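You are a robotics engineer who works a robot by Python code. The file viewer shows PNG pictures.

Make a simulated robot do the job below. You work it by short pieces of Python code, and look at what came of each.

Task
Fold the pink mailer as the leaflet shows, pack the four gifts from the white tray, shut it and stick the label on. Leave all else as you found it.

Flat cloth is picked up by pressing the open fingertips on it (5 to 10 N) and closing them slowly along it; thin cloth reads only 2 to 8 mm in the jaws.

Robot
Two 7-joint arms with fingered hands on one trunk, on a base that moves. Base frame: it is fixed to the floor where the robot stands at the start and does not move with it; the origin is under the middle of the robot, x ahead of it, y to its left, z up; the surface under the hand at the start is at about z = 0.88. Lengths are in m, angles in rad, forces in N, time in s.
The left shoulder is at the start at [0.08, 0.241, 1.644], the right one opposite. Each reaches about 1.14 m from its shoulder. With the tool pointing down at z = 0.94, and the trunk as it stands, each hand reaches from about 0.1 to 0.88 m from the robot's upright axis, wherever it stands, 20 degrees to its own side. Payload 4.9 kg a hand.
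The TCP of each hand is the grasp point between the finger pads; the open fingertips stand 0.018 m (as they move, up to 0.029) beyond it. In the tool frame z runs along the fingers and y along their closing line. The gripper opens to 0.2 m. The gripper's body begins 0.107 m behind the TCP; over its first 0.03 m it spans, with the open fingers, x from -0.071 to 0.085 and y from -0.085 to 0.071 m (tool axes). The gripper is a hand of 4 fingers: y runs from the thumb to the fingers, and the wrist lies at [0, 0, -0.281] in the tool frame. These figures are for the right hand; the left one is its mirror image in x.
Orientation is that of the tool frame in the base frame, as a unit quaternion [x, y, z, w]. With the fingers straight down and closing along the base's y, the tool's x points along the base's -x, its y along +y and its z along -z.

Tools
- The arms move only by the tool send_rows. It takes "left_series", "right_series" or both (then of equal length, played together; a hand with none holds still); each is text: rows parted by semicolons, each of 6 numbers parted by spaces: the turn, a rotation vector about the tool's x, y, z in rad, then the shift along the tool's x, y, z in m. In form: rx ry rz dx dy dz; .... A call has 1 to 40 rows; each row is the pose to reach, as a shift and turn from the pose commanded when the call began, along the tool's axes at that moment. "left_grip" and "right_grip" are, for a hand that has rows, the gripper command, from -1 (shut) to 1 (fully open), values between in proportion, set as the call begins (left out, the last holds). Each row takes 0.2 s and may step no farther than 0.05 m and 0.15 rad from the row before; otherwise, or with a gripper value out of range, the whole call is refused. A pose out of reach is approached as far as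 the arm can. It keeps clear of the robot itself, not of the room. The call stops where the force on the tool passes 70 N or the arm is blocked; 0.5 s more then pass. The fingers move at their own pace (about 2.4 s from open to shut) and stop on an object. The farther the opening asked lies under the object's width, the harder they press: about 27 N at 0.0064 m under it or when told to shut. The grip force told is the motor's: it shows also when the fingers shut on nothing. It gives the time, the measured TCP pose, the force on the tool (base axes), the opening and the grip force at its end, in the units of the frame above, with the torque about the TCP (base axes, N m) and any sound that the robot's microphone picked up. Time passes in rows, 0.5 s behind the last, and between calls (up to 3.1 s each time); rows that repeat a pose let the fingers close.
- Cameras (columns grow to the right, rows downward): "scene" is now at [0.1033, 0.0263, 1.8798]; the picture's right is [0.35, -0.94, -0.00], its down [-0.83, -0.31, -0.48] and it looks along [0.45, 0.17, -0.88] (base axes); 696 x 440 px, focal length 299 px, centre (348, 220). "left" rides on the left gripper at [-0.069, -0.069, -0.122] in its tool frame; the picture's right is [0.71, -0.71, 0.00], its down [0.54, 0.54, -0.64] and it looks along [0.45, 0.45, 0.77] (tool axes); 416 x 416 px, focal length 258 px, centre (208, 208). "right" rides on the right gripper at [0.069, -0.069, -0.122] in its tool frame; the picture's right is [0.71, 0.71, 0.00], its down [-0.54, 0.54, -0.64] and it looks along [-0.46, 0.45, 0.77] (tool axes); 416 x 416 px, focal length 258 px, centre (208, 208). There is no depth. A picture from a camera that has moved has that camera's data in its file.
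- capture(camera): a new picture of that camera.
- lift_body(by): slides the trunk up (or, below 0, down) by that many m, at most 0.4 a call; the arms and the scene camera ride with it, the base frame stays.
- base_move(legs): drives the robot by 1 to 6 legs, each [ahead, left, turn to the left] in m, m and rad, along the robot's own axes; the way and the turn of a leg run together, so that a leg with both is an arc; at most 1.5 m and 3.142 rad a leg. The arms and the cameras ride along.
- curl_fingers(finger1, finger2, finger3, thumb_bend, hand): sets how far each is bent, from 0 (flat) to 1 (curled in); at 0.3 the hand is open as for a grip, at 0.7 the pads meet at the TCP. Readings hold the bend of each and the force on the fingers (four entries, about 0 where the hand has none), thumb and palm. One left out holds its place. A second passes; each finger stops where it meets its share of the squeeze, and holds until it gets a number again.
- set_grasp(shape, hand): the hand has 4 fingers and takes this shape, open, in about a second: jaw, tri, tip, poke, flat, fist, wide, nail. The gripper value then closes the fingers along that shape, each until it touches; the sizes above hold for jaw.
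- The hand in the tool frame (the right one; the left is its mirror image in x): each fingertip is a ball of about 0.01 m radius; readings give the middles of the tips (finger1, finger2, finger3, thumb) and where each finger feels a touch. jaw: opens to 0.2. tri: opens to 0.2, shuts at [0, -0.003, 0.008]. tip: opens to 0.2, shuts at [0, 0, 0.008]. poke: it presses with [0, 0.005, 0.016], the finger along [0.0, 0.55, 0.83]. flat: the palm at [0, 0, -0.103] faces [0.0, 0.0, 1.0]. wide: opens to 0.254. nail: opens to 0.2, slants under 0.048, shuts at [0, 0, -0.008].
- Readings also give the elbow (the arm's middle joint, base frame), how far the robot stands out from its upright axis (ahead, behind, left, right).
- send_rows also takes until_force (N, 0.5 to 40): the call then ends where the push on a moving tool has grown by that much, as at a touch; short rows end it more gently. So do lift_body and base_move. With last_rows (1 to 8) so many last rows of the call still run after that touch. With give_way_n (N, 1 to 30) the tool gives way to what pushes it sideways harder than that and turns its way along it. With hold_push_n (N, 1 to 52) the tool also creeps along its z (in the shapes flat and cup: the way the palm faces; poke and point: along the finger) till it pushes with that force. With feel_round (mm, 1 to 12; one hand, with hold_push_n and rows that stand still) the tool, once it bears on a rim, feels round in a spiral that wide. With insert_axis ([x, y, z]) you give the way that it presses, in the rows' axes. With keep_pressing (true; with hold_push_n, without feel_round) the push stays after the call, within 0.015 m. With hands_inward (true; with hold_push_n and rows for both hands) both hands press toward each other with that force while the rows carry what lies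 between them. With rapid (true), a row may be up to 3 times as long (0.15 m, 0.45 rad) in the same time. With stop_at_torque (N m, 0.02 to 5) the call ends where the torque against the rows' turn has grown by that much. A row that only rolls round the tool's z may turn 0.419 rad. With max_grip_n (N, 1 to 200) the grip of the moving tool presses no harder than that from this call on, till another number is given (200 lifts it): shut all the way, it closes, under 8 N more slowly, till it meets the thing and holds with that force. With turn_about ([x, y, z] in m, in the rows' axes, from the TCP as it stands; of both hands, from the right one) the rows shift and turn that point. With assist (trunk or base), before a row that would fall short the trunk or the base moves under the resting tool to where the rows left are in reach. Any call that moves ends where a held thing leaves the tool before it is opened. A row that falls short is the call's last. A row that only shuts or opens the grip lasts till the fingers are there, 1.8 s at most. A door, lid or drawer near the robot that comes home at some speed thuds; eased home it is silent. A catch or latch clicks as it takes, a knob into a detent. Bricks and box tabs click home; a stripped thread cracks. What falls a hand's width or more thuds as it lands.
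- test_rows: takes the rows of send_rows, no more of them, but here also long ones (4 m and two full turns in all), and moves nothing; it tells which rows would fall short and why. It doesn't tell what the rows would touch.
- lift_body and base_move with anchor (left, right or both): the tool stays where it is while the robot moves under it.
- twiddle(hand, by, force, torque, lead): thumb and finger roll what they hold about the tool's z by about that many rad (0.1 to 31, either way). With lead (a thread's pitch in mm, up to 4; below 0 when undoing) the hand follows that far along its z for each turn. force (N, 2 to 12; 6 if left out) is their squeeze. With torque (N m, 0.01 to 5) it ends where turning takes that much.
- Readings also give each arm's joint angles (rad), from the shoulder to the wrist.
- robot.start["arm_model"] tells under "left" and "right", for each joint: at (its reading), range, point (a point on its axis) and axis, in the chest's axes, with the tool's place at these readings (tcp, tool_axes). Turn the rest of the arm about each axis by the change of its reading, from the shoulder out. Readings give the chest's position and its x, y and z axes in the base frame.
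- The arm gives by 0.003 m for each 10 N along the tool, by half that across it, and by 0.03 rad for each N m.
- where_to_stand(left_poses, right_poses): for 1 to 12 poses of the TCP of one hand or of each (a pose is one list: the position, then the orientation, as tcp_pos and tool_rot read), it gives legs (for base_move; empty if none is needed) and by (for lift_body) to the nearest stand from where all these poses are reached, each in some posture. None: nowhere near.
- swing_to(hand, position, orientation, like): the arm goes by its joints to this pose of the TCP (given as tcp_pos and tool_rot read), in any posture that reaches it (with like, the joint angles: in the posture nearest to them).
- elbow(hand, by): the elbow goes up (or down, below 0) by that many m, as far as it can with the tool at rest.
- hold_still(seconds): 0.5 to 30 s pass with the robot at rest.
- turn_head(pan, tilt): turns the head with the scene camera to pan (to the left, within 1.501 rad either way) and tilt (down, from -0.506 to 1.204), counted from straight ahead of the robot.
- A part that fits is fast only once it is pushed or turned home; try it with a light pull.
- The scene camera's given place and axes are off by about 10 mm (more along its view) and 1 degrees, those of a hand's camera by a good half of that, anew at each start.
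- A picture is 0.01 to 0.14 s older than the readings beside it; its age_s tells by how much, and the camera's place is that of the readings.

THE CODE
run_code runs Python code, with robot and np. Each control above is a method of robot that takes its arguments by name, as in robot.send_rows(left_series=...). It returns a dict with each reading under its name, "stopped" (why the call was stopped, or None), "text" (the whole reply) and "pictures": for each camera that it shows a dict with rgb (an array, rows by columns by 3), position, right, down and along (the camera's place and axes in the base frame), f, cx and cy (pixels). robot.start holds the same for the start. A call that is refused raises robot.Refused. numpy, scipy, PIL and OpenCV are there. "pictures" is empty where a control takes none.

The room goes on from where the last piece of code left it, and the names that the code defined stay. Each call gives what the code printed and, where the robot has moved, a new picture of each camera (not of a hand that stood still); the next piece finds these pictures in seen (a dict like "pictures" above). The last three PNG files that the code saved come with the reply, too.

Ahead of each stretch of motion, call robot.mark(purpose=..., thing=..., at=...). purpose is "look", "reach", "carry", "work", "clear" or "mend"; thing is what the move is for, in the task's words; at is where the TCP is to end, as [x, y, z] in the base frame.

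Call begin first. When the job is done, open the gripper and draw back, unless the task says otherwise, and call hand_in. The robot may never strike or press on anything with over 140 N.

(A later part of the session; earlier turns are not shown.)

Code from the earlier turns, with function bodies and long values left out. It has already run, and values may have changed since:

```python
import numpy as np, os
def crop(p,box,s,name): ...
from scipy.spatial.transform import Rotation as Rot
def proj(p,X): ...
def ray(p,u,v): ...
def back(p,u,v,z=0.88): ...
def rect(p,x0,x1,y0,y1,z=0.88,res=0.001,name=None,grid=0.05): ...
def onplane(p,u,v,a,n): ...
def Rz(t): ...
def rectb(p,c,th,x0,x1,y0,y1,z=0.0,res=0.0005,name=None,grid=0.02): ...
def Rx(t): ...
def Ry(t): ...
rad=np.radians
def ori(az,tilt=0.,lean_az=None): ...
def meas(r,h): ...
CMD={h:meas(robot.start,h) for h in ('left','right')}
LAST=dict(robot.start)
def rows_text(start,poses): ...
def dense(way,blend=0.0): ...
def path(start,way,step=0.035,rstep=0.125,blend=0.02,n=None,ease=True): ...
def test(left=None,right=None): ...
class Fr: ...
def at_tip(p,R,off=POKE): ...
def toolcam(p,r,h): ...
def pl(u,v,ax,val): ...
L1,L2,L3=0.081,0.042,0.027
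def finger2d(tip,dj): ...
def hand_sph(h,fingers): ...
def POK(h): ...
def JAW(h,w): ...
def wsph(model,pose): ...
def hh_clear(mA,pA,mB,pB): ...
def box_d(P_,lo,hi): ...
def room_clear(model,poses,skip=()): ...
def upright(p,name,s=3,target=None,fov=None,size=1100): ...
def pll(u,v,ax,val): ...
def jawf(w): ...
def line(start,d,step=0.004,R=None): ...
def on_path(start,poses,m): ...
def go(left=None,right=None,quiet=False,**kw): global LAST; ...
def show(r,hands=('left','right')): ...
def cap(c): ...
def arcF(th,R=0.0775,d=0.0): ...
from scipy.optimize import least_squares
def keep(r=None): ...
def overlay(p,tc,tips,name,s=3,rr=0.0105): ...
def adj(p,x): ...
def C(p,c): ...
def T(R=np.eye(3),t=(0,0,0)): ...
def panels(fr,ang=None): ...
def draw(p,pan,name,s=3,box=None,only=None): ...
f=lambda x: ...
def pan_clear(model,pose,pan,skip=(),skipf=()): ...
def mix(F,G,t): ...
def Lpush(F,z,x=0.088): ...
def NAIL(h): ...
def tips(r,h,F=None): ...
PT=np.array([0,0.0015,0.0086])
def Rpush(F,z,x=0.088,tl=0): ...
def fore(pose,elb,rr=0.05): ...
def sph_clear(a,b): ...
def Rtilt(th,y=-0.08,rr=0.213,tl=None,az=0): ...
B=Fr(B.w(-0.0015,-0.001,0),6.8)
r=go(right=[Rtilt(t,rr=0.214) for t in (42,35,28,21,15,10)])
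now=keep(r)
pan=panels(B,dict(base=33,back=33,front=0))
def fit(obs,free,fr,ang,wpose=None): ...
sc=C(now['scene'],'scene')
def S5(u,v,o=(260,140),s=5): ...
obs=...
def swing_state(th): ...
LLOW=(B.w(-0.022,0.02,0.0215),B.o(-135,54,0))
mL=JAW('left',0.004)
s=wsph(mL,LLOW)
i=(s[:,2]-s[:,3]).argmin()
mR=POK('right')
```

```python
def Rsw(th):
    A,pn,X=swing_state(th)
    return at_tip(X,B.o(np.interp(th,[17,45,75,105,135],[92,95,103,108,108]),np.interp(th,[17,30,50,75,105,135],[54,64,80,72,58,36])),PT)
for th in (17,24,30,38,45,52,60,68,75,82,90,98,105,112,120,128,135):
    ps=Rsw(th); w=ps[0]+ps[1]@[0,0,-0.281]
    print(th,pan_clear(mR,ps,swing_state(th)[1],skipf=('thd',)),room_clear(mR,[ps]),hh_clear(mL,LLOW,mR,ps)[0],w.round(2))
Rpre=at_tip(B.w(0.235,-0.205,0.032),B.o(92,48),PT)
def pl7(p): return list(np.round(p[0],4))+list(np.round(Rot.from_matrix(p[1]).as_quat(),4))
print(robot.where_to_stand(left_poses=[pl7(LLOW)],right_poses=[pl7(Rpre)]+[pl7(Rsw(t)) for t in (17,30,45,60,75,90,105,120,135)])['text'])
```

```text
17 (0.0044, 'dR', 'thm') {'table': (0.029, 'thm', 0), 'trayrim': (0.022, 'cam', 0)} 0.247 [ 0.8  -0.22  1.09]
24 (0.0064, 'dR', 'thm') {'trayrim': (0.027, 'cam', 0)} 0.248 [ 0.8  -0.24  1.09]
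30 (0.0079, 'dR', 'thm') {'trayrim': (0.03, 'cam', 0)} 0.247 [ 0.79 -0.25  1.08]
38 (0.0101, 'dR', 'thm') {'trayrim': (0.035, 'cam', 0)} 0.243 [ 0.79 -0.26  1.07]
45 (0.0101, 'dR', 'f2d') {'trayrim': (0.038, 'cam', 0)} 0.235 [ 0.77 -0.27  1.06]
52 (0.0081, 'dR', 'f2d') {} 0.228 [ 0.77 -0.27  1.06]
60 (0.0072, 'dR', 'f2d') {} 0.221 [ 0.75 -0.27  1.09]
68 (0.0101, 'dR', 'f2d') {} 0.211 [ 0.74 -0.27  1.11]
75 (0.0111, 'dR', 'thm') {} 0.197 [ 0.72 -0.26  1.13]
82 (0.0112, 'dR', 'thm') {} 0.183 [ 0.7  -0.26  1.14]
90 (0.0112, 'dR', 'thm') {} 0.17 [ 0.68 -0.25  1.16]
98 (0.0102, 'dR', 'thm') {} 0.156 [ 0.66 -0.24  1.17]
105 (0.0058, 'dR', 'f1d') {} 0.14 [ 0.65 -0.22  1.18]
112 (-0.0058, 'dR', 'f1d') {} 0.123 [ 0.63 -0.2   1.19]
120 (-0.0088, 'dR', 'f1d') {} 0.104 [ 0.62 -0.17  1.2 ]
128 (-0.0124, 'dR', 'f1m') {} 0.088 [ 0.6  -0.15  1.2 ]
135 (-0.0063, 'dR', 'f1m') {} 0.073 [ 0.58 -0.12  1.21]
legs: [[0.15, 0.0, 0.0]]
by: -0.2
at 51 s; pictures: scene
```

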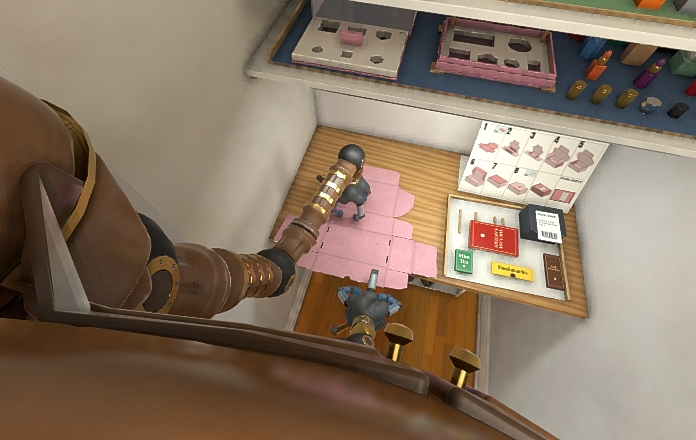

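```python
AM=robot.start['arm_model']
def fk(h,q,chest=None):
    m=AM[h]; M=np.eye(4); pts=[]
    for i in range(7):
        ax=np.array(m['axis'][i]); ax=ax/np.linalg.norm(ax); pt=np.array(m['point'][i]); pts.append((M@np.r_[pt,1])[:3])
        R=Rot.from_rotvec(ax*(q[i]-m['at'][i])).as_matrix(); M=M@T(R,pt-R@pt)
    c=np.array(LAST['chest position']) if chest is None else np.array(chest)
    return (M@np.r_[m['tcp'],1])[:3]+c, M[:3,:3]@np.array(m['tool_axes']).T, np.array(pts)+c
print([ (fk(h,LAST[h+'_joint angles'])[0]-LAST[h+'_tcp_pos']).round(4) for h in ('left','right')])
def ik(h,pose,q0,chest=None,w0=0.003):
    rg=np.array(AM[h]['range']); lo,hi=rg[:,0]+0.03,rg[:,1]-0.03; lo[3]=0.3; q0=np.clip(q0,lo+1e-4,hi-1e-4)
    def f(q):
        p,R,_=fk(h,q,chest); return np.r_[p-pose[0],0.2*Rot.from_matrix(R.T@pose[1]).as_rotvec(),w0*(q-q0)]
    s=least_squares(f,q0,bounds=(lo,hi)); return s.x,np.linalg.norm(s.fun[:3]),np.linalg.norm(s.fun[3:6])/0.2
for dz in (-0.1,-0.2,-0.3):
    ch=np.array(LAST['chest position'])+[0,0,dz]; q=np.array([-0.3,0.5,-0.3,1.0,1.0,-1.4,0]); print(dz)
    for nm,ps in [('pre',Rpre)]+[(t,Rsw(t)) for t in (17,30,45,60,75,90,105,120,135)]:
        q,e,er=ik('right',ps,q,ch); print('  ',nm,q.round(2),round(e,3),round(er,3),fk('right',q,ch)[2][3].round(2))
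    q,e,er=ik('left',LLOW,np.array(LAST['left_joint angles']),ch); print('  L',q.round(2),round(e,3),fk('left',q,ch)[2][3].round(2))
```

```text
[array([-0.0025,  0.0007,  0.0037]), array([-0.0023, -0.0004,  0.0018])]
-0.1
   pre [ 0.12  0.74 -0.33  0.61  1.07 -1.47 -1.8 ] 0.0 0.001 [ 0.41 -0.27  1.24]
   17 [ 0.05  0.76 -0.28  0.52  1.15 -1.44 -1.85] 0.0 0.0 [ 0.42 -0.25  1.25]
   30 [ 0.07  0.76 -0.22  0.49  1.26 -1.55 -1.92] 0.0 0.0 [ 0.42 -0.26  1.25]
   45 [ 0.09  0.69 -0.16  0.58  1.38 -1.69 -1.92] 0.0 0.0 [ 0.39 -0.26  1.23]
   60 [ 0.12  0.56 -0.16  0.86  1.38 -1.8  -1.78] 0.0 0.0 [ 0.35 -0.27  1.19]
   75 [ 0.15  0.45 -0.19  1.14  1.33 -1.89 -1.66] 0.0 0.0 [ 0.31 -0.27  1.16]
   90 [ 0.18  0.35 -0.22  1.37  1.23 -1.95 -1.58] 0.0 0.0 [ 0.27 -0.27  1.14]
   105 [ 0.17  0.29 -0.26  1.51  1.13 -1.97 -1.55] 0.0 0.0 [ 0.24 -0.26  1.13]
   120 [ 0.14  0.22 -0.32  1.65  0.94 -1.95 -1.51] 0.0 0.0 [ 0.21 -0.25  1.12]
   135 [ 0.1   0.17 -0.39  1.73  0.74 -1.91 -1.48] 0.0 0.0 [ 0.19 -0.24  1.11]
  L [ 0.24 -0.63 -0.35  2.04 -0.52 -0.53 -1.97] 0.0 [-0.14  0.17  1.16]
-0.2
   pre [ 0.18  0.68 -0.35  0.98  1.06 -1.64 -1.56] 0.0 0.0 [ 0.39 -0.28  1.12]
   17 [ 0.12  0.67 -0.32  0.95  1.14 -1.6  -1.56] 0.0 0.0 [ 0.39 -0.27  1.12]
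   30 [ 0.13  0.66 -0.26  0.94  1.27 -1.67 -1.6 ] 0.0 0.0 [ 0.38 -0.27  1.12]
   45 [ 0.14  0.6  -0.19  0.99  1.43 -1.75 -1.6 ] 0.0 0.0 [ 0.36 -0.27  1.1 ]
   60 [ 0.16  0.53 -0.2   1.16  1.46 -1.85 -1.51] 0.0 0.0 [ 0.34 -0.27  1.08]
   75 [ 0.19  0.46 -0.22  1.37  1.43 -1.93 -1.41] 0.0 0.0 [ 0.31 -0.28  1.06]
   90 [ 0.29  0.4  -0.36  1.56  1.38 -1.98 -1.34] 0.0 0.0 [ 0.28 -0.29  1.05]
   105 [ 0.39  0.37 -0.54  1.69  1.33 -1.98 -1.3 ] 0.0 0.0 [ 0.27 -0.3   1.04]
   120 [ 0.41  0.33 -0.65  1.81  1.14 -1.98 -1.25] 0.0 0.0 [ 0.25 -0.29  1.03]
   135 [ 0.41  0.31 -0.77  1.89  0.95 -1.98 -1.21] 0.0 0.0 [ 0.24 -0.28  1.03]
  L [ 0.11 -0.63 -0.34  2.29 -0.5  -0.79 -1.98] 0.0 [-0.15  0.2   1.06]
-0.3
   pre [ 0.2   0.71 -0.34  1.18  1.09 -1.77 -1.38] 0.0 0.0 [ 0.39 -0.29  1.03]
   17 [ 0.14  0.69 -0.31  1.16  1.16 -1.72 -1.37] 0.0 0.0 [ 0.39 -0.27  1.03]
   30 [ 0.15  0.67 -0.25  1.16  1.3  -1.76 -1.39] 0.0 0.0 [ 0.38 -0.28  1.02]
   45 [ 0.15  0.61 -0.18  1.22  1.48 -1.8  -1.37] 0.0 0.0 [ 0.36 -0.28  1.  ]
   60 [ 0.16  0.57 -0.18  1.35  1.53 -1.88 -1.28] 0.0 0.0 [ 0.35 -0.28  0.99]
   75 [ 0.18  0.53 -0.2   1.52  1.52 -1.97 -1.19] 0.0 0.0 [ 0.33 -0.28  0.98]
   90 [ 0.33  0.5  -0.42  1.69  1.53 -1.98 -1.11] 0.0 0.0 [ 0.32 -0.31  0.97]
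   105 [ 0.42  0.49 -0.59  1.8   1.49 -1.98 -1.07] 0.0 0.0 [ 0.31 -0.32  0.97]
   120 [ 0.46  0.49 -0.74  1.92  1.34 -1.98 -1.  ] 0.0 0.0 [ 0.3  -0.32  0.97]
   135 [ 0.48  0.52 -0.9   1.99  1.19 -1.98 -0.94] 0.0 0.0 [ 0.31 -0.33  0.97]
  L [ 0.04 -0.57 -0.37  2.5  -0.5  -1.06 -2.03] 0.0 [-0.13  0.22  0.95]
at 51 s; pictures: none, as the robot has not moved
```

```python
robot.mark(purpose='reach',thing='lid and base of the pink mailer',at=list(Rpre[0]))
r=robot.lift_body(by=-0.12,anchor='both'); LAST=r; show(r)
for h in ('left','right'): print(h,(meas(r,h)[0]-CMD[h][0]).round(4))
CMD['left']=(np.array([*CMD['left'][0][:2],0.902]),CMD['left'][1])
wr=[(CMD['right'][0]+B.R@[-0.035,-0.015,0.005],CMD['right'][1]),at_tip(B.w(-0.17,-0.20,0.11),B.o(25,42),PT),at_tip(B.w(0.05,-0.245,0.12),B.o(65,42),PT),at_tip(B.w(0.22,-0.22,0.07),B.o(90,46),PT),Rpre]
pr_=path(CMD['right'],wr,blend=0.04,step=0.04)
Lup=(LLOW[0]+[0,0,0.052],LLOW[1])
wl=[(CMD['left'][0]+B.R@[-0.005,0,0.04],CMD['left'][1]),(B.w(0.05,0.04,0.085),B.o(-135,25,0)),Lup]
pl_=path(CMD['left'],wl,blend=0.03,n=len(pr_)-4)
pl_+=[(LLOW[0]+[0,0,z],LLOW[1]) for z in (0.04,0.026,0.012,0.004)]
pn=panels(B,dict(base=18,back=18))
print(len(pr_),[pan_clear(mR,p,pn)[0] for p in pr_],room_clear(mR,pr_))
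print([pan_clear(JAW('left',0.04),p,pn)[0] for p in pl_],min(hh_clear(mL,a,mR,b) for a,b in zip(pl_,pr_)))
test(left=pl_,right=pr_)
```

```text
t 53.5 stopped: None
  left tcp [0.6454, 0.2197, 0.9026] F [-1.3, -0.5, 12.3] M [-0.08, 0.37, 0.03] w 0.0604 ff [5.1, 6.6, 0.0, 0.1, 0.5, 0.0] 
     q [0.232, 0.279, -0.337, 1.599, 0.096, -1.866, -2.115] elb [0.241, 0.2646, 1.1042]
  right tcp [0.3738, 0.0453, 0.9137] F [-0.2, -0.2, 0.7] M [0.0, 0.0, 0.01] w 0.0 ff [0.0, 0.0, 0.1, 0.1, 0.0, 0.0] 
     q [-0.391, -0.524, -0.518, 2.093, -0.857, -1.016, 0.874] elb [-0.1034, -0.2942, 1.1203]
   + left_still pressing with : 14
   + left_touch : [[-0.0381, 0.0011, 0.0185], [0.0007, 0.0373, 0.0187], None, [0.0051, -0.0423, 0.0195]]
left [ 0.0004 -0.0005  0.0048]
right [-0.0008 -0.0006  0.0019]
17 [0.0102, 0.0281, 0.0226, 0.0289, 0.0399, 0.0386, 0.0497, 0.0582, 0.0695, 0.083, 0.0921, 0.0953, 0.0943, 0.0871, 0.0765, 0.0486, 0.0315] {'table': (0.022, 'thd', 16), 'trayrim': (0.022, 'thp', 16)}
[0.0134, 0.0356, 0.045, 0.0466, 0.0445, 0.0424, 0.0387, 0.0328, 0.0265, 0.0203, 0.0126, 0.0023, -0.0034, -0.0142, -0.012, -0.0144, -0.0168] (np.float64(0.17), 'kn', 'f2p')
right hand would fall short: row 12, 13, 14, 15, 16, 17 (row 12: joint 1 at its end (1 is at the shoulder); short by 0.021 m and 0.052 rad; another posture of the arm reaches the last pose; with assist the robot looks for a place from which the rows are in reach)
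left fingertips at the last pose, as now bent (base frame): [[0.47, 0.187, 0.874], [0.476, 0.131, 0.874], [0.509, 0.135, 0.919], [0.503, 0.191, 0.92]]
right fingertips at the last pose, as now bent (base frame): [[0.737, -0.073, 0.944], [0.767, -0.046, 0.97], [0.804, -0.063, 0.944], [0.765, -0.034, 0.913]]
at 54 s; pictures: scene
```

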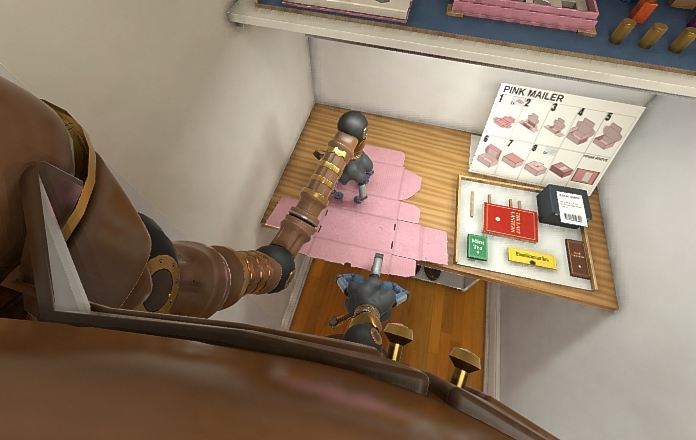

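```python
cands={
'a':[(CMD['right'][0]+B.R@[-0.035,-0.015,0.005],CMD['right'][1]),at_tip(B.w(-0.17,-0.16,0.115),B.o(5,40),PT),at_tip(B.w(0.06,-0.22,0.11),B.o(35,30),PT),at_tip(B.w(0.22,-0.215,0.07),B.o(80,40),PT),Rpre],
'b':[(CMD['right'][0]+B.R@[-0.035,-0.015,0.005],CMD['right'][1]),at_tip(B.w(-0.17,-0.14,0.115),B.o(20,30),PT),at_tip(B.w(0.06,-0.22,0.11),B.o(60,20),PT),at_tip(B.w(0.22,-0.215,0.07),B.o(88,38),PT),Rpre],
}
for k,w in cands.items():
    p_=path(CMD['right'],w,blend=0.04,step=0.04); print(k,len(p_),min(pan_clear(mR,p,pn)[0] for p in p_[1:])); test(right=p_+[Rsw(t) for t in (17,30,45,60,75,90,105,120,135)])
```

```text
a 19 0.0243
every row is in reach
right fingertips at the last pose, as now bent (base frame): [[0.489, -0.006, 1.009], [0.508, 0.033, 1.03], [0.55, 0.023, 1.01], [0.508, 0.033, 0.972]]
b 18 0.0197
every row is in reach
right fingertips at the last pose, as now bent (base frame): [[0.489, -0.006, 1.009], [0.508, 0.033, 1.03], [0.55, 0.023, 1.01], [0.508, 0.033, 0.972]]
at 54 s; pictures: scene
```

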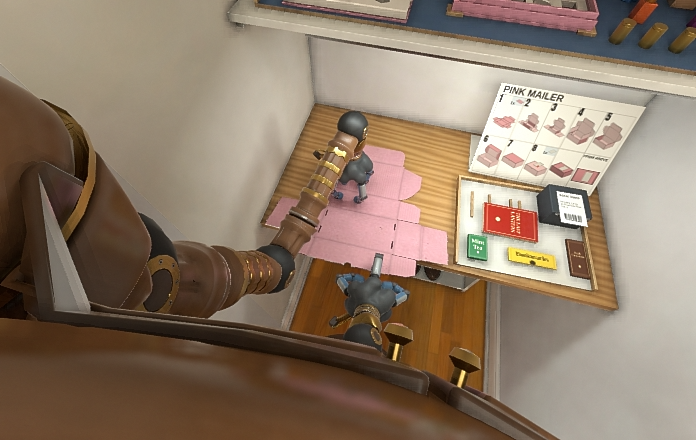

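```python
pr_=path(CMD['right'],cands['a'],blend=0.04,step=0.04)
pl_=path(CMD['left'],wl,blend=0.03,n=len(pr_)-5)+[(LLOW[0]+[0,0,z],LLOW[1]) for z in (0.042,0.029,0.016,0.006,0.001)]
print(min(hh_clear(mL,a,mR,b) for a,b in zip(pl_,pr_)),room_clear(mR,pr_))
r=go(left=pl_,right=pr_,left_grip=-0.95)
print(tips(r,'left',B).round(4),tips(r,'right',B)[3].round(4))
now=keep(r); pan=panels(B,dict(back=17))
draw(C(now['right'],'right'),pan,'a.png',2); draw(C(now['left'],'left'),pan,'b.png',2); draw(C(now['scene'],'scene'),pan,'c.png',5,(250,120,470,300))
```

```text
(np.float64(0.105), 'kn', 'f1p') {'table': (0.022, 'thd', 18), 'trayrim': (0.022, 'thp', 18)}
t 58.5 stopped: None
  left tcp [0.485, 0.1591, 0.9039] F [0.2, 0.0, 15.7] M [0.01, 0.33, -0.11] w 0.0052 ff [8.1, 7.6, 0.0, 0.1, 0.1, 0.0] 
     q [0.054, -0.613, -0.286, 2.101, -0.6, -0.634, -1.812] elb [-0.1436, 0.2191, 1.1357]
  right tcp [0.7658, -0.0388, 0.919] F [0.4, -0.4, 0.3] M [0.01, 0.01, -0.02] w 0.0 ff [0.1, 0.1, 0.0, 0.1, 0.0, 0.0] 
     q [-0.099, 0.684, 0.253, 0.77, 0.651, -1.651, -1.826] elb [0.3948, -0.2186, 1.2049]
   + left_touch : [[-0.037, 0.0042, -0.0046], [-0.0061, 0.0363, -0.0051], None, None]
[[-0.0202  0.0289  0.0129]
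 [-0.0199  0.0113  0.0126]
 [-0.008   0.0097  0.0251]
 [-0.0091  0.0289  0.0247]] [ 0.2336 -0.2045  0.0321]
at 59 s; pictures: scene, right, left, a.png, b.png, c.png
```

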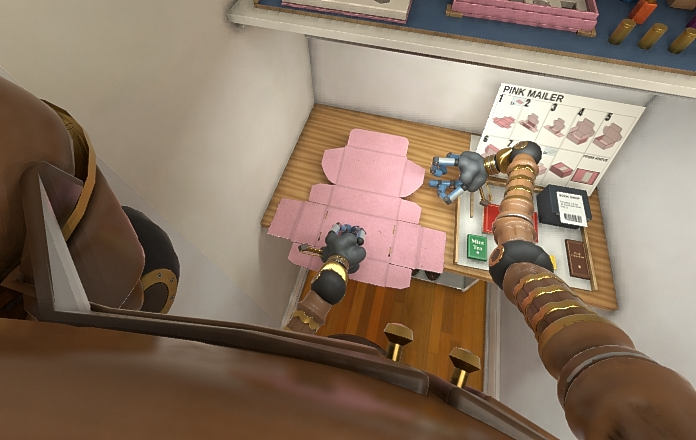

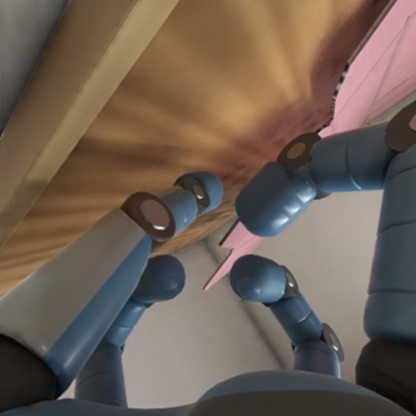

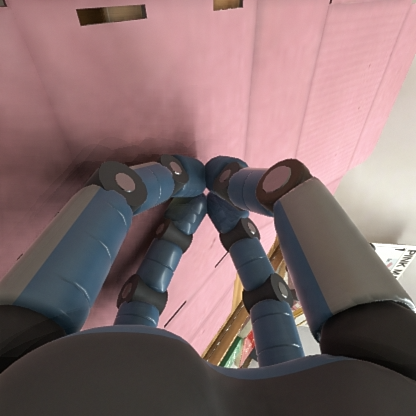

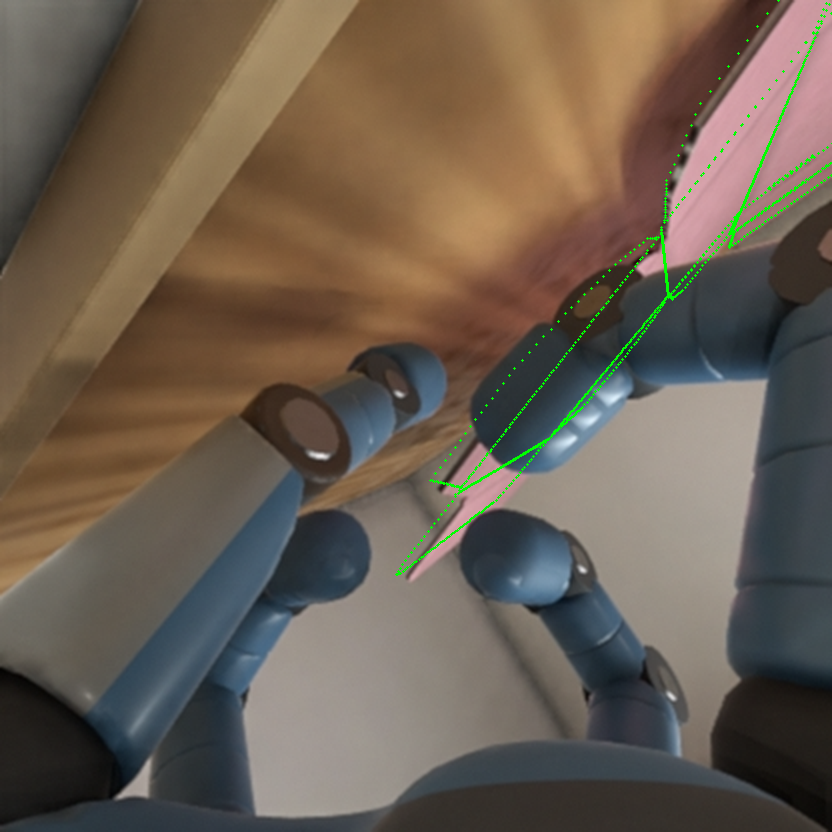

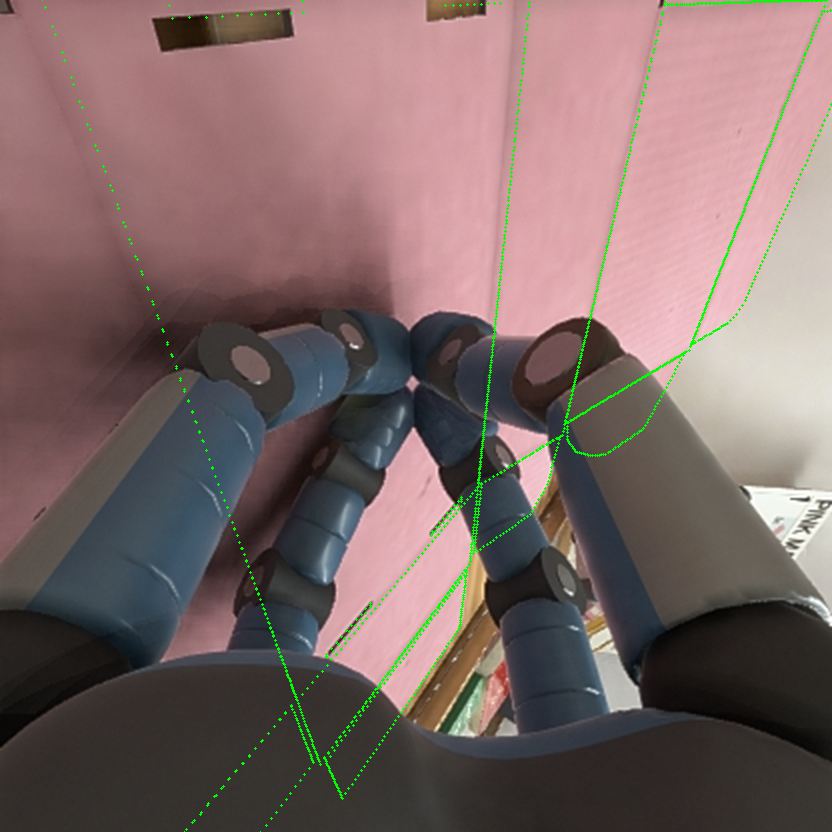

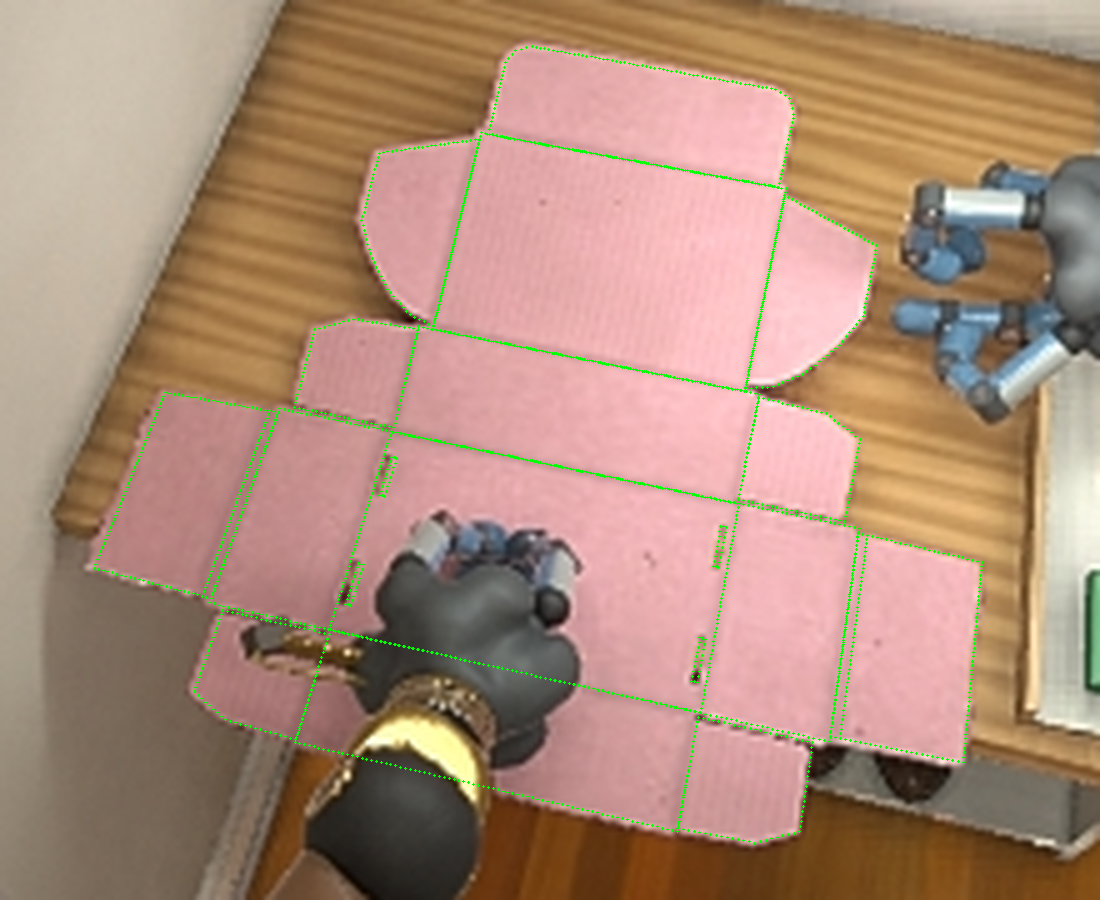

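```python
def jawf(w): 
    t=np.array([w/2+0.01,0.008]); s=rad(np.interp(w,[0,0.06,0.2],[52,34,-9])); return finger2d(t,t+L3*np.array([np.sin(s),-np.cos(s)]))
mL=JAW('left',0.005)
B=Fr(B.w(-0.002,0,0),6.8)
robot.mark(purpose='work',thing='back wall of the pink mailer',at=list(Rsw(135)[0]))
pr_=[at_tip(B.w(0.236,-0.19,0.032),B.o(92,50),PT),at_tip(B.w(0.237,-0.168,0.034),B.o(92,53),PT)]+[Rsw(t) for t in (17,22,27,32,38,44,50,57,63,68)]
r=go(right=pr_)
print(tips(r,'right',B)[3].round(4),r['left_force'],r['left_finger forces'])
now=keep(r); pan=swing_state(68)[1]
draw(C(now['right'],'right'),pan,'a.png',2); draw(C(now['left'],'left'),pan,'b.png',2); draw(C(now['scene'],'scene'),pan,'c.png',5,(250,100,470,300))
```

```text
t 61.4 stopped: None
  right tcp [0.6492, -0.0117, 1.0347] F [0.6, 0.9, -0.4] M [0.05, -0.02, 0.04] w 0.0 ff [0.0, 0.0, 0.1, 0.1, 1.0, 0.0] 
     q [-0.159, 0.48, 0.33, 1.136, 1.124, -2.009, -1.681] elb [0.3205, -0.2161, 1.1437]
   + left_touch : [[-0.0155, 0.0038, 0.0128], [-0.0058, 0.0382, -0.004], None, None]
   + right_touch : [None, None, None, [0.0081, 0.0022, 0.01]]
[ 0.1218 -0.1621  0.151 ] [-1.5, 0.8, 18.9] [10.6, 11.0, 0.0, 0.0, 0.1, 0.0]
at 61 s; pictures: scene, right, a.png, b.png, c.png
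```

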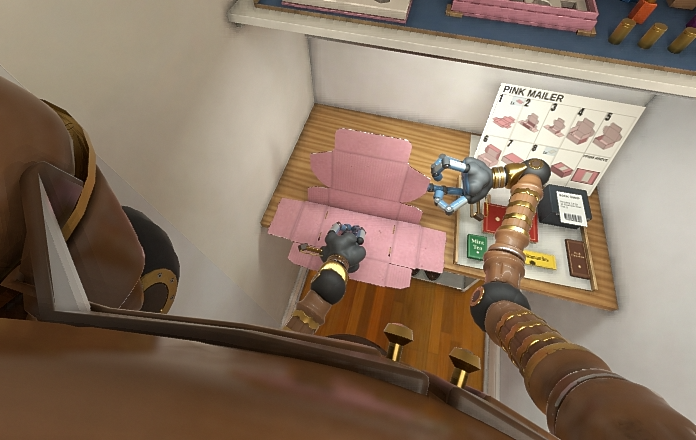

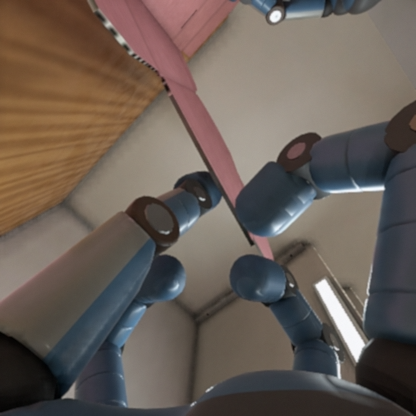

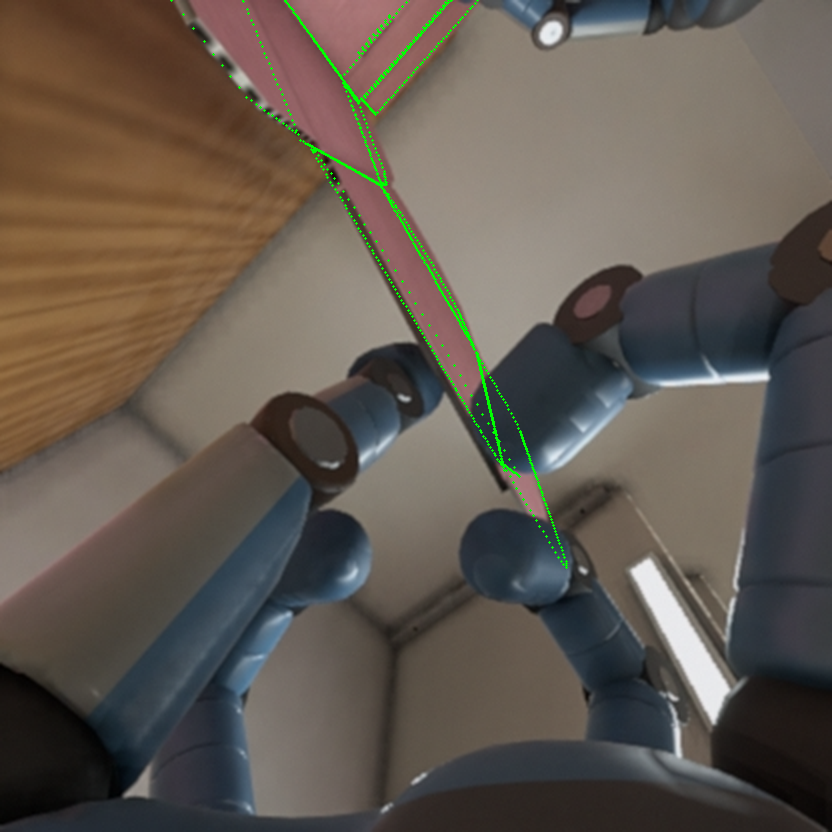

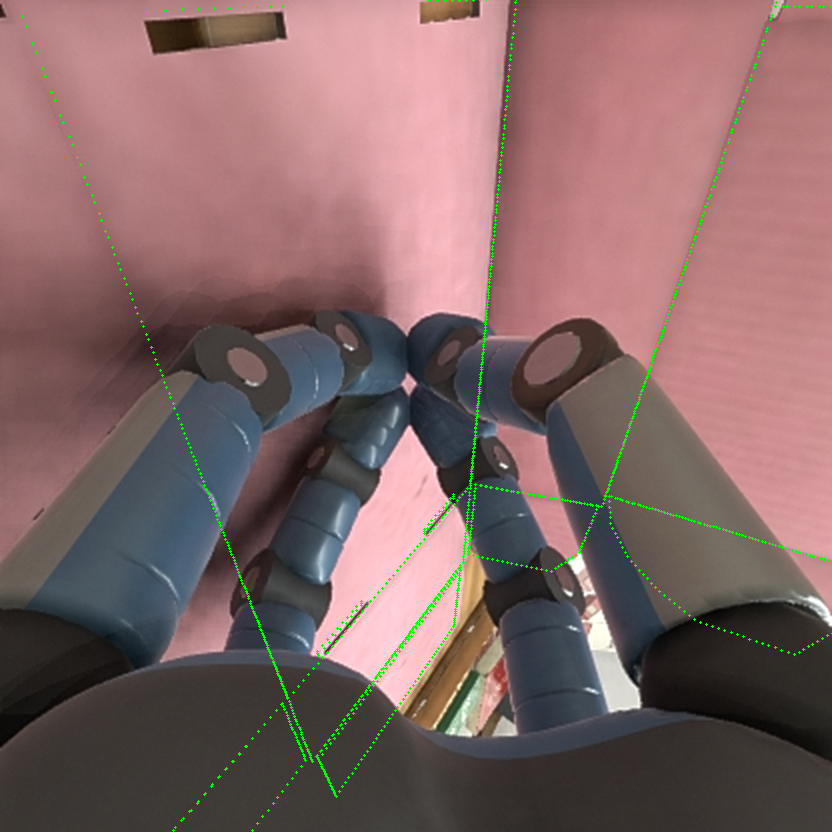

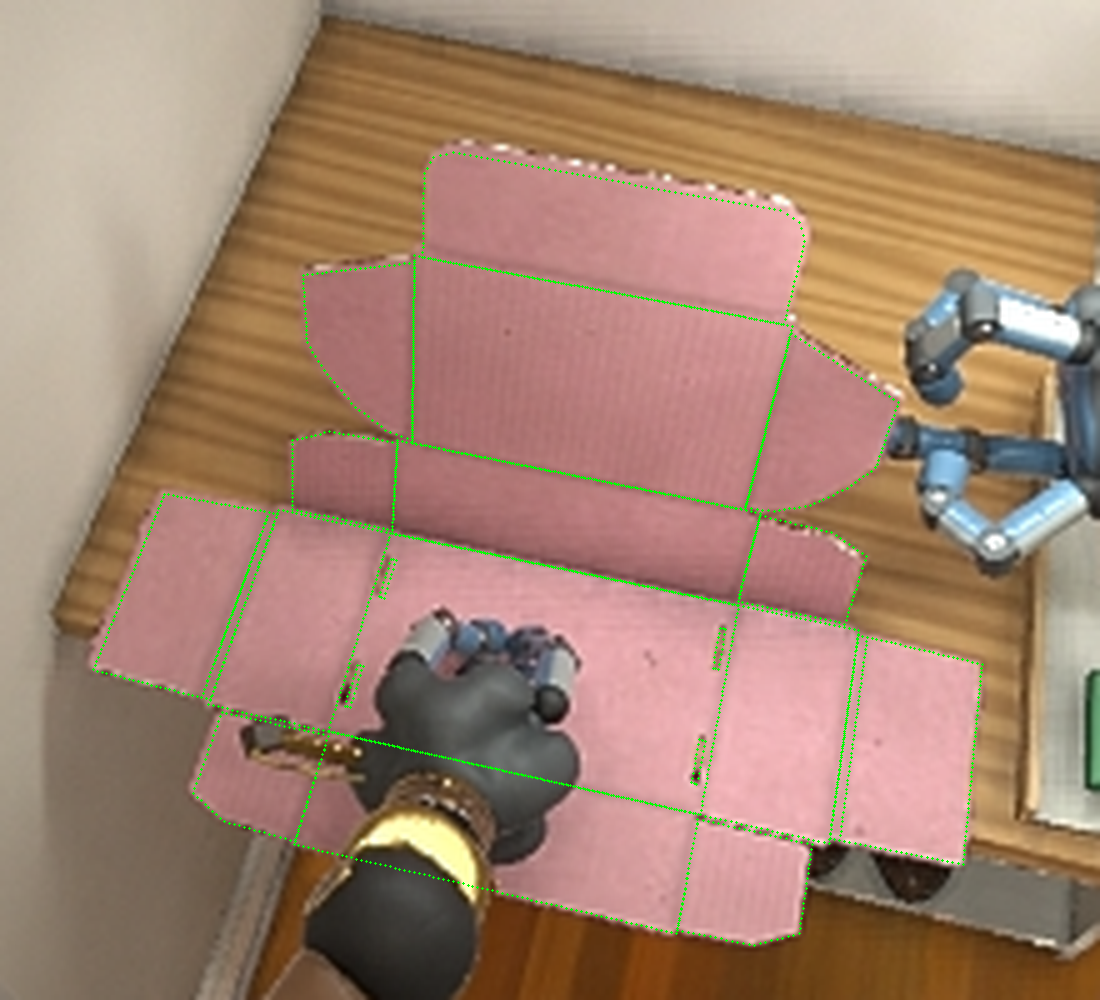

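```python
def swing_state(th):
    M=max(0,0.22*rad(min(th-30,55))); F=(M+0.056*np.cos(rad(th)))
    rho=np.interp(th,[0,100,135],[0.165,0.160,0.152]); dep=np.interp(th,[0,95,125],[0.018,0.018,0.024]); F=max(F/rho,0)
    lid=0.8*np.degrees((F*(rho-0.077)-0.028*np.cos(rad(th)))/0.44); fl=np.degrees(F*max(0.068-dep,0)/0.28)
    A=dict(back=th,lid=lid,dR=fl); pn=panels(B,A)
    X=(pn['dR'][1]@np.array([rho-0.077,-(0.068-dep),-0.0118,1]))[:3]
    return A,pn,X
def Rsw(th):
    A,pn,X=swing_state(th)
    return at_tip(X,B.o(np.interp(th,[17,45,68,105,135],[92,95,101,100,96]),np.interp(th,[17,30,50,75,105,135],[54,64,80,72,58,42])),PT)
ths=(71,77,84,91,98,105,112,118,124,129,132)
for th in ths: print(th,pan_clear(mR,Rsw(th),swing_state(th)[1],skipf=('thd',)),pan_clear(mL,LLOW,swing_state(th)[1],skip=('base','front'))[0],hh_clear(mL,LLOW,mR,Rsw(th))[0])
pr_=[Rsw(t) for t in ths]
test(right=pr_)
r=go(right=pr_[:6]); print(r['left_finger forces'])
r=go(right=pr_[6:]); print(r['left_finger forces'])
now=keep(r); pan=swing_state(132)[1]
draw(C(now['right'],'right'),pan,'a.png',2); draw(C(now['left'],'left'),pan,'b.png',2); draw(C(now['scene'],'scene'),pan,'c.png',5,(250,130,470,330))
```

```text
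71 (0.0106, 'dR', 'f2d') 0.0609 0.21
77 (0.0105, 'dR', 'thm') 0.0609 0.201
84 (0.0102, 'dR', 'thm') 0.0609 0.187
91 (0.0098, 'dR', 'thm') 0.0609 0.176
98 (0.0092, 'dR', 'thm') 0.0609 0.166
105 (0.0086, 'dR', 'thm') 0.0609 0.154
112 (0.0082, 'dR', 'thm') 0.0518 0.144
118 (0.0075, 'dR', 'f1d') 0.0425 0.136
124 (0.0046, 'dR', 'f1d') 0.0276 0.129
129 (0.0046, 'dR', 'f1d') 0.0084 0.118
132 (0.0054, 'dR', 'f1d') -0.0033 0.112
every row is in reach
right fingertips at the last pose, as now bent (base frame): [[0.464, -0.055, 1.02], [0.492, -0.024, 1.044], [0.53, -0.04, 1.02], [0.49, -0.017, 0.987]]
t 63.1 stopped: None
  right tcp [0.5457, -0.0202, 1.034] F [1.4, 0.8, 0.2] M [0.05, 0.05, -0.02] w 0.0 ff [0.0, 0.1, 0.0, 0.0, 1.2, 0.0] 
     q [-0.103, 0.199, 0.138, 1.686, 1.065, -2.011, -1.461] elb [0.2084, -0.2344, 1.0944]
   + left_touch : [[-0.0171, 0.005, 0.0127], [-0.0057, 0.0173, 0.0129], None, None]
   + right_touch : [None, None, None, [0.0054, -0.0001, 0.0196]]
[11.7, 11.0, 0.1, 0.0, 0.1, 0.0]
t 64.7 stopped: None
  right tcp [0.4923, -0.0229, 0.9942] F [3.2, 0.9, 1.4] M [0.05, 0.0, -0.01] w 0.0 ff [0.0, 0.0, 0.0, 0.0, 3.1, 0.0] 
     q [-0.141, 0.037, 0.079, 1.918, 0.829, -1.96, -1.417] elb [0.139, -0.238, 1.0775]
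   + left_touch : [[-0.0159, 0.0048, 0.0114], [-0.0058, 0.0156, 0.0121], None, None]
   + right_touch : [None, None, None, [0.0065, 0.001, 0.0177]]
[12.2, 12.1, 0.0, 0.0, 0.1, 1.7]
at 65 s; pictures: scene, right, a.png, b.png, c.png
```

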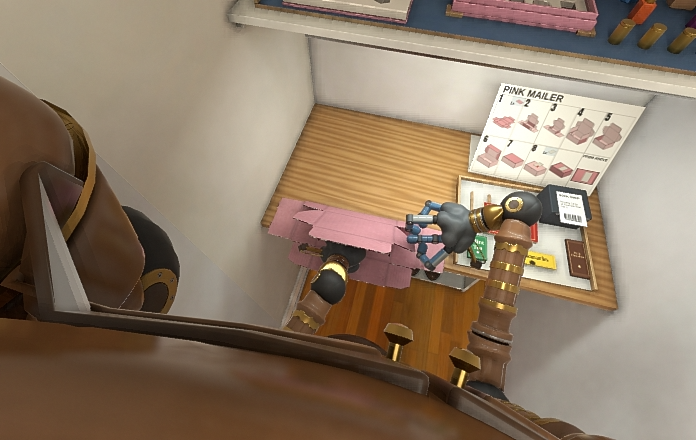

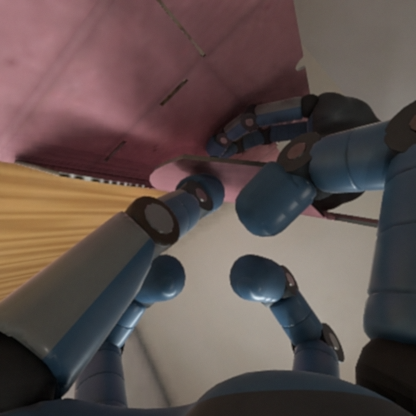

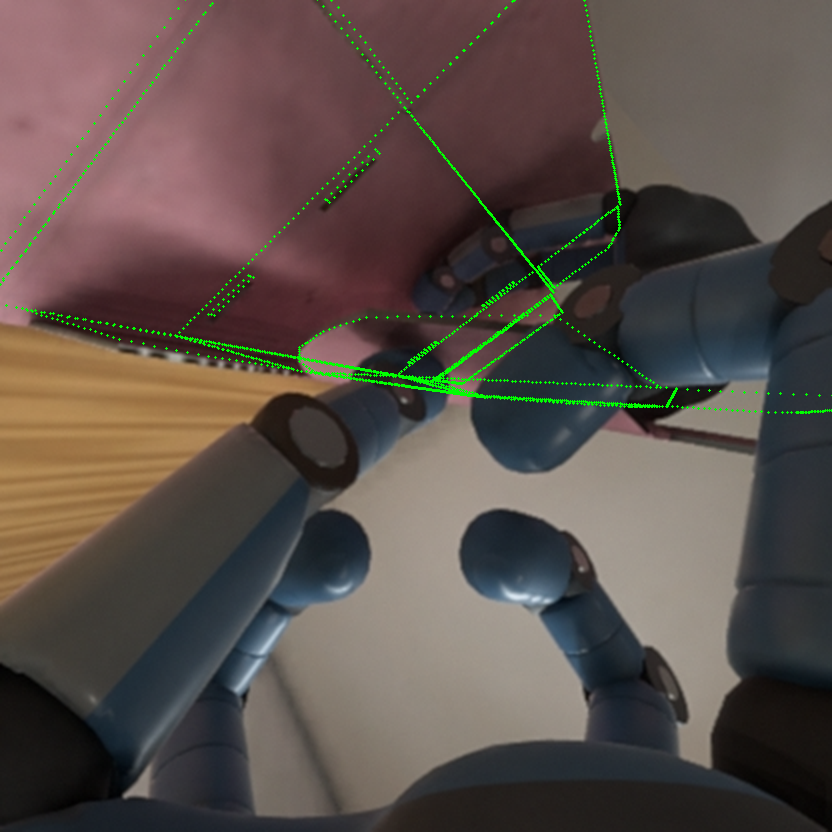

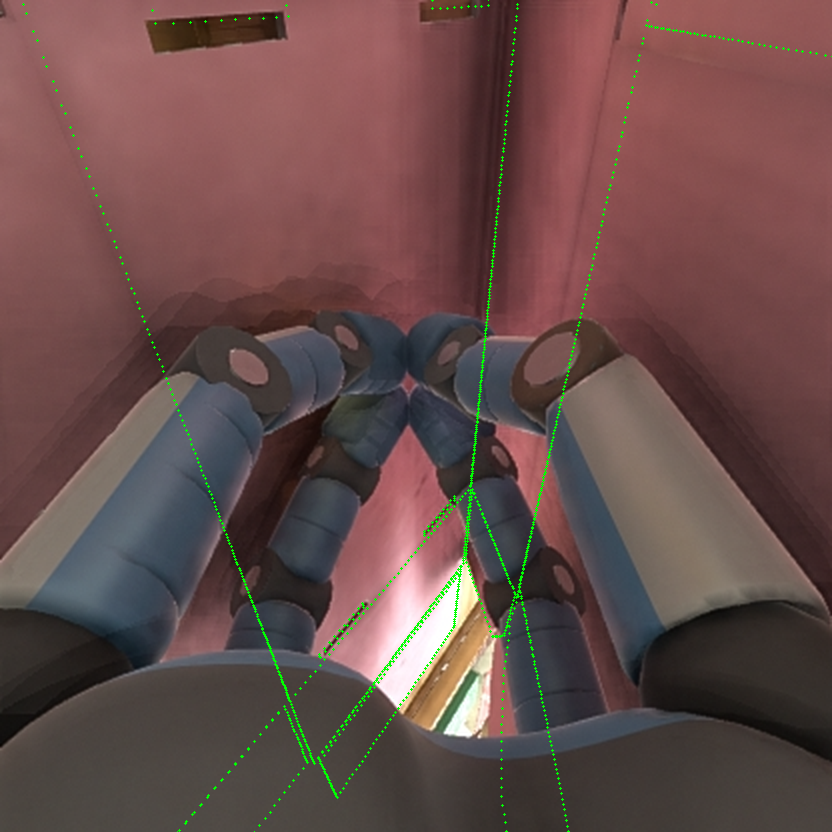

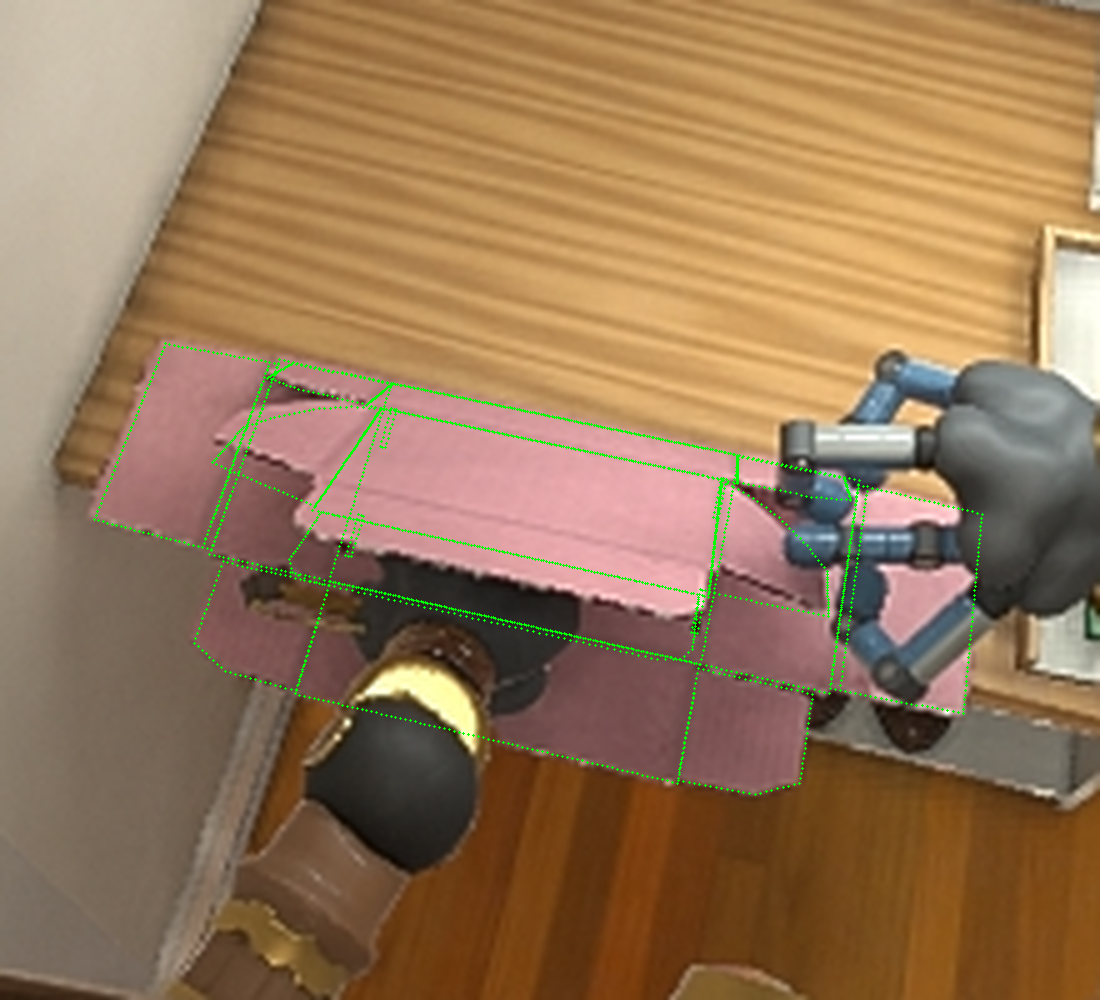

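```python
r=robot.hold_still(seconds=3); LAST=r; print(r['right_finger forces'],r['left_finger forces'],r.get('right_mean force'))
robot.mark(purpose='clear',thing='back wall of the pink mailer',at=list(Rsw(70)[0]))
r=go(right=[Rsw(t) for t in (128,121,113,105,100)],quiet=True); print(100,r['right_finger forces'])
r=go(right=[Rsw(t) for t in (95,87,79,71,65)],quiet=True); print(65,r['right_finger forces'])
now=keep(r); pan=panels(B,dict(back=75))
draw(C(now['right'],'right'),pan,'a.png',2); draw(C(now['left'],'left'),pan,'b.png',2); draw(C(now['scene'],'scene'),pan,'c.png',5,(250,100,470,300))
```

```text
[0.0, 0.0, 0.0, 0.0, 2.4, 0.0] [11.4, 11.8, 0.0, 0.0, 0.0, 0.9] [1.81, -0.15, 2.24]
100 [0.0, 0.0, 0.0, 0.0, 0.7, 0.0]
65 [0.0, 0.2, 0.1, 0.1, 0.3, 0.0]
at 71 s; pictures: scene, right, a.png, b.png, c.png
```

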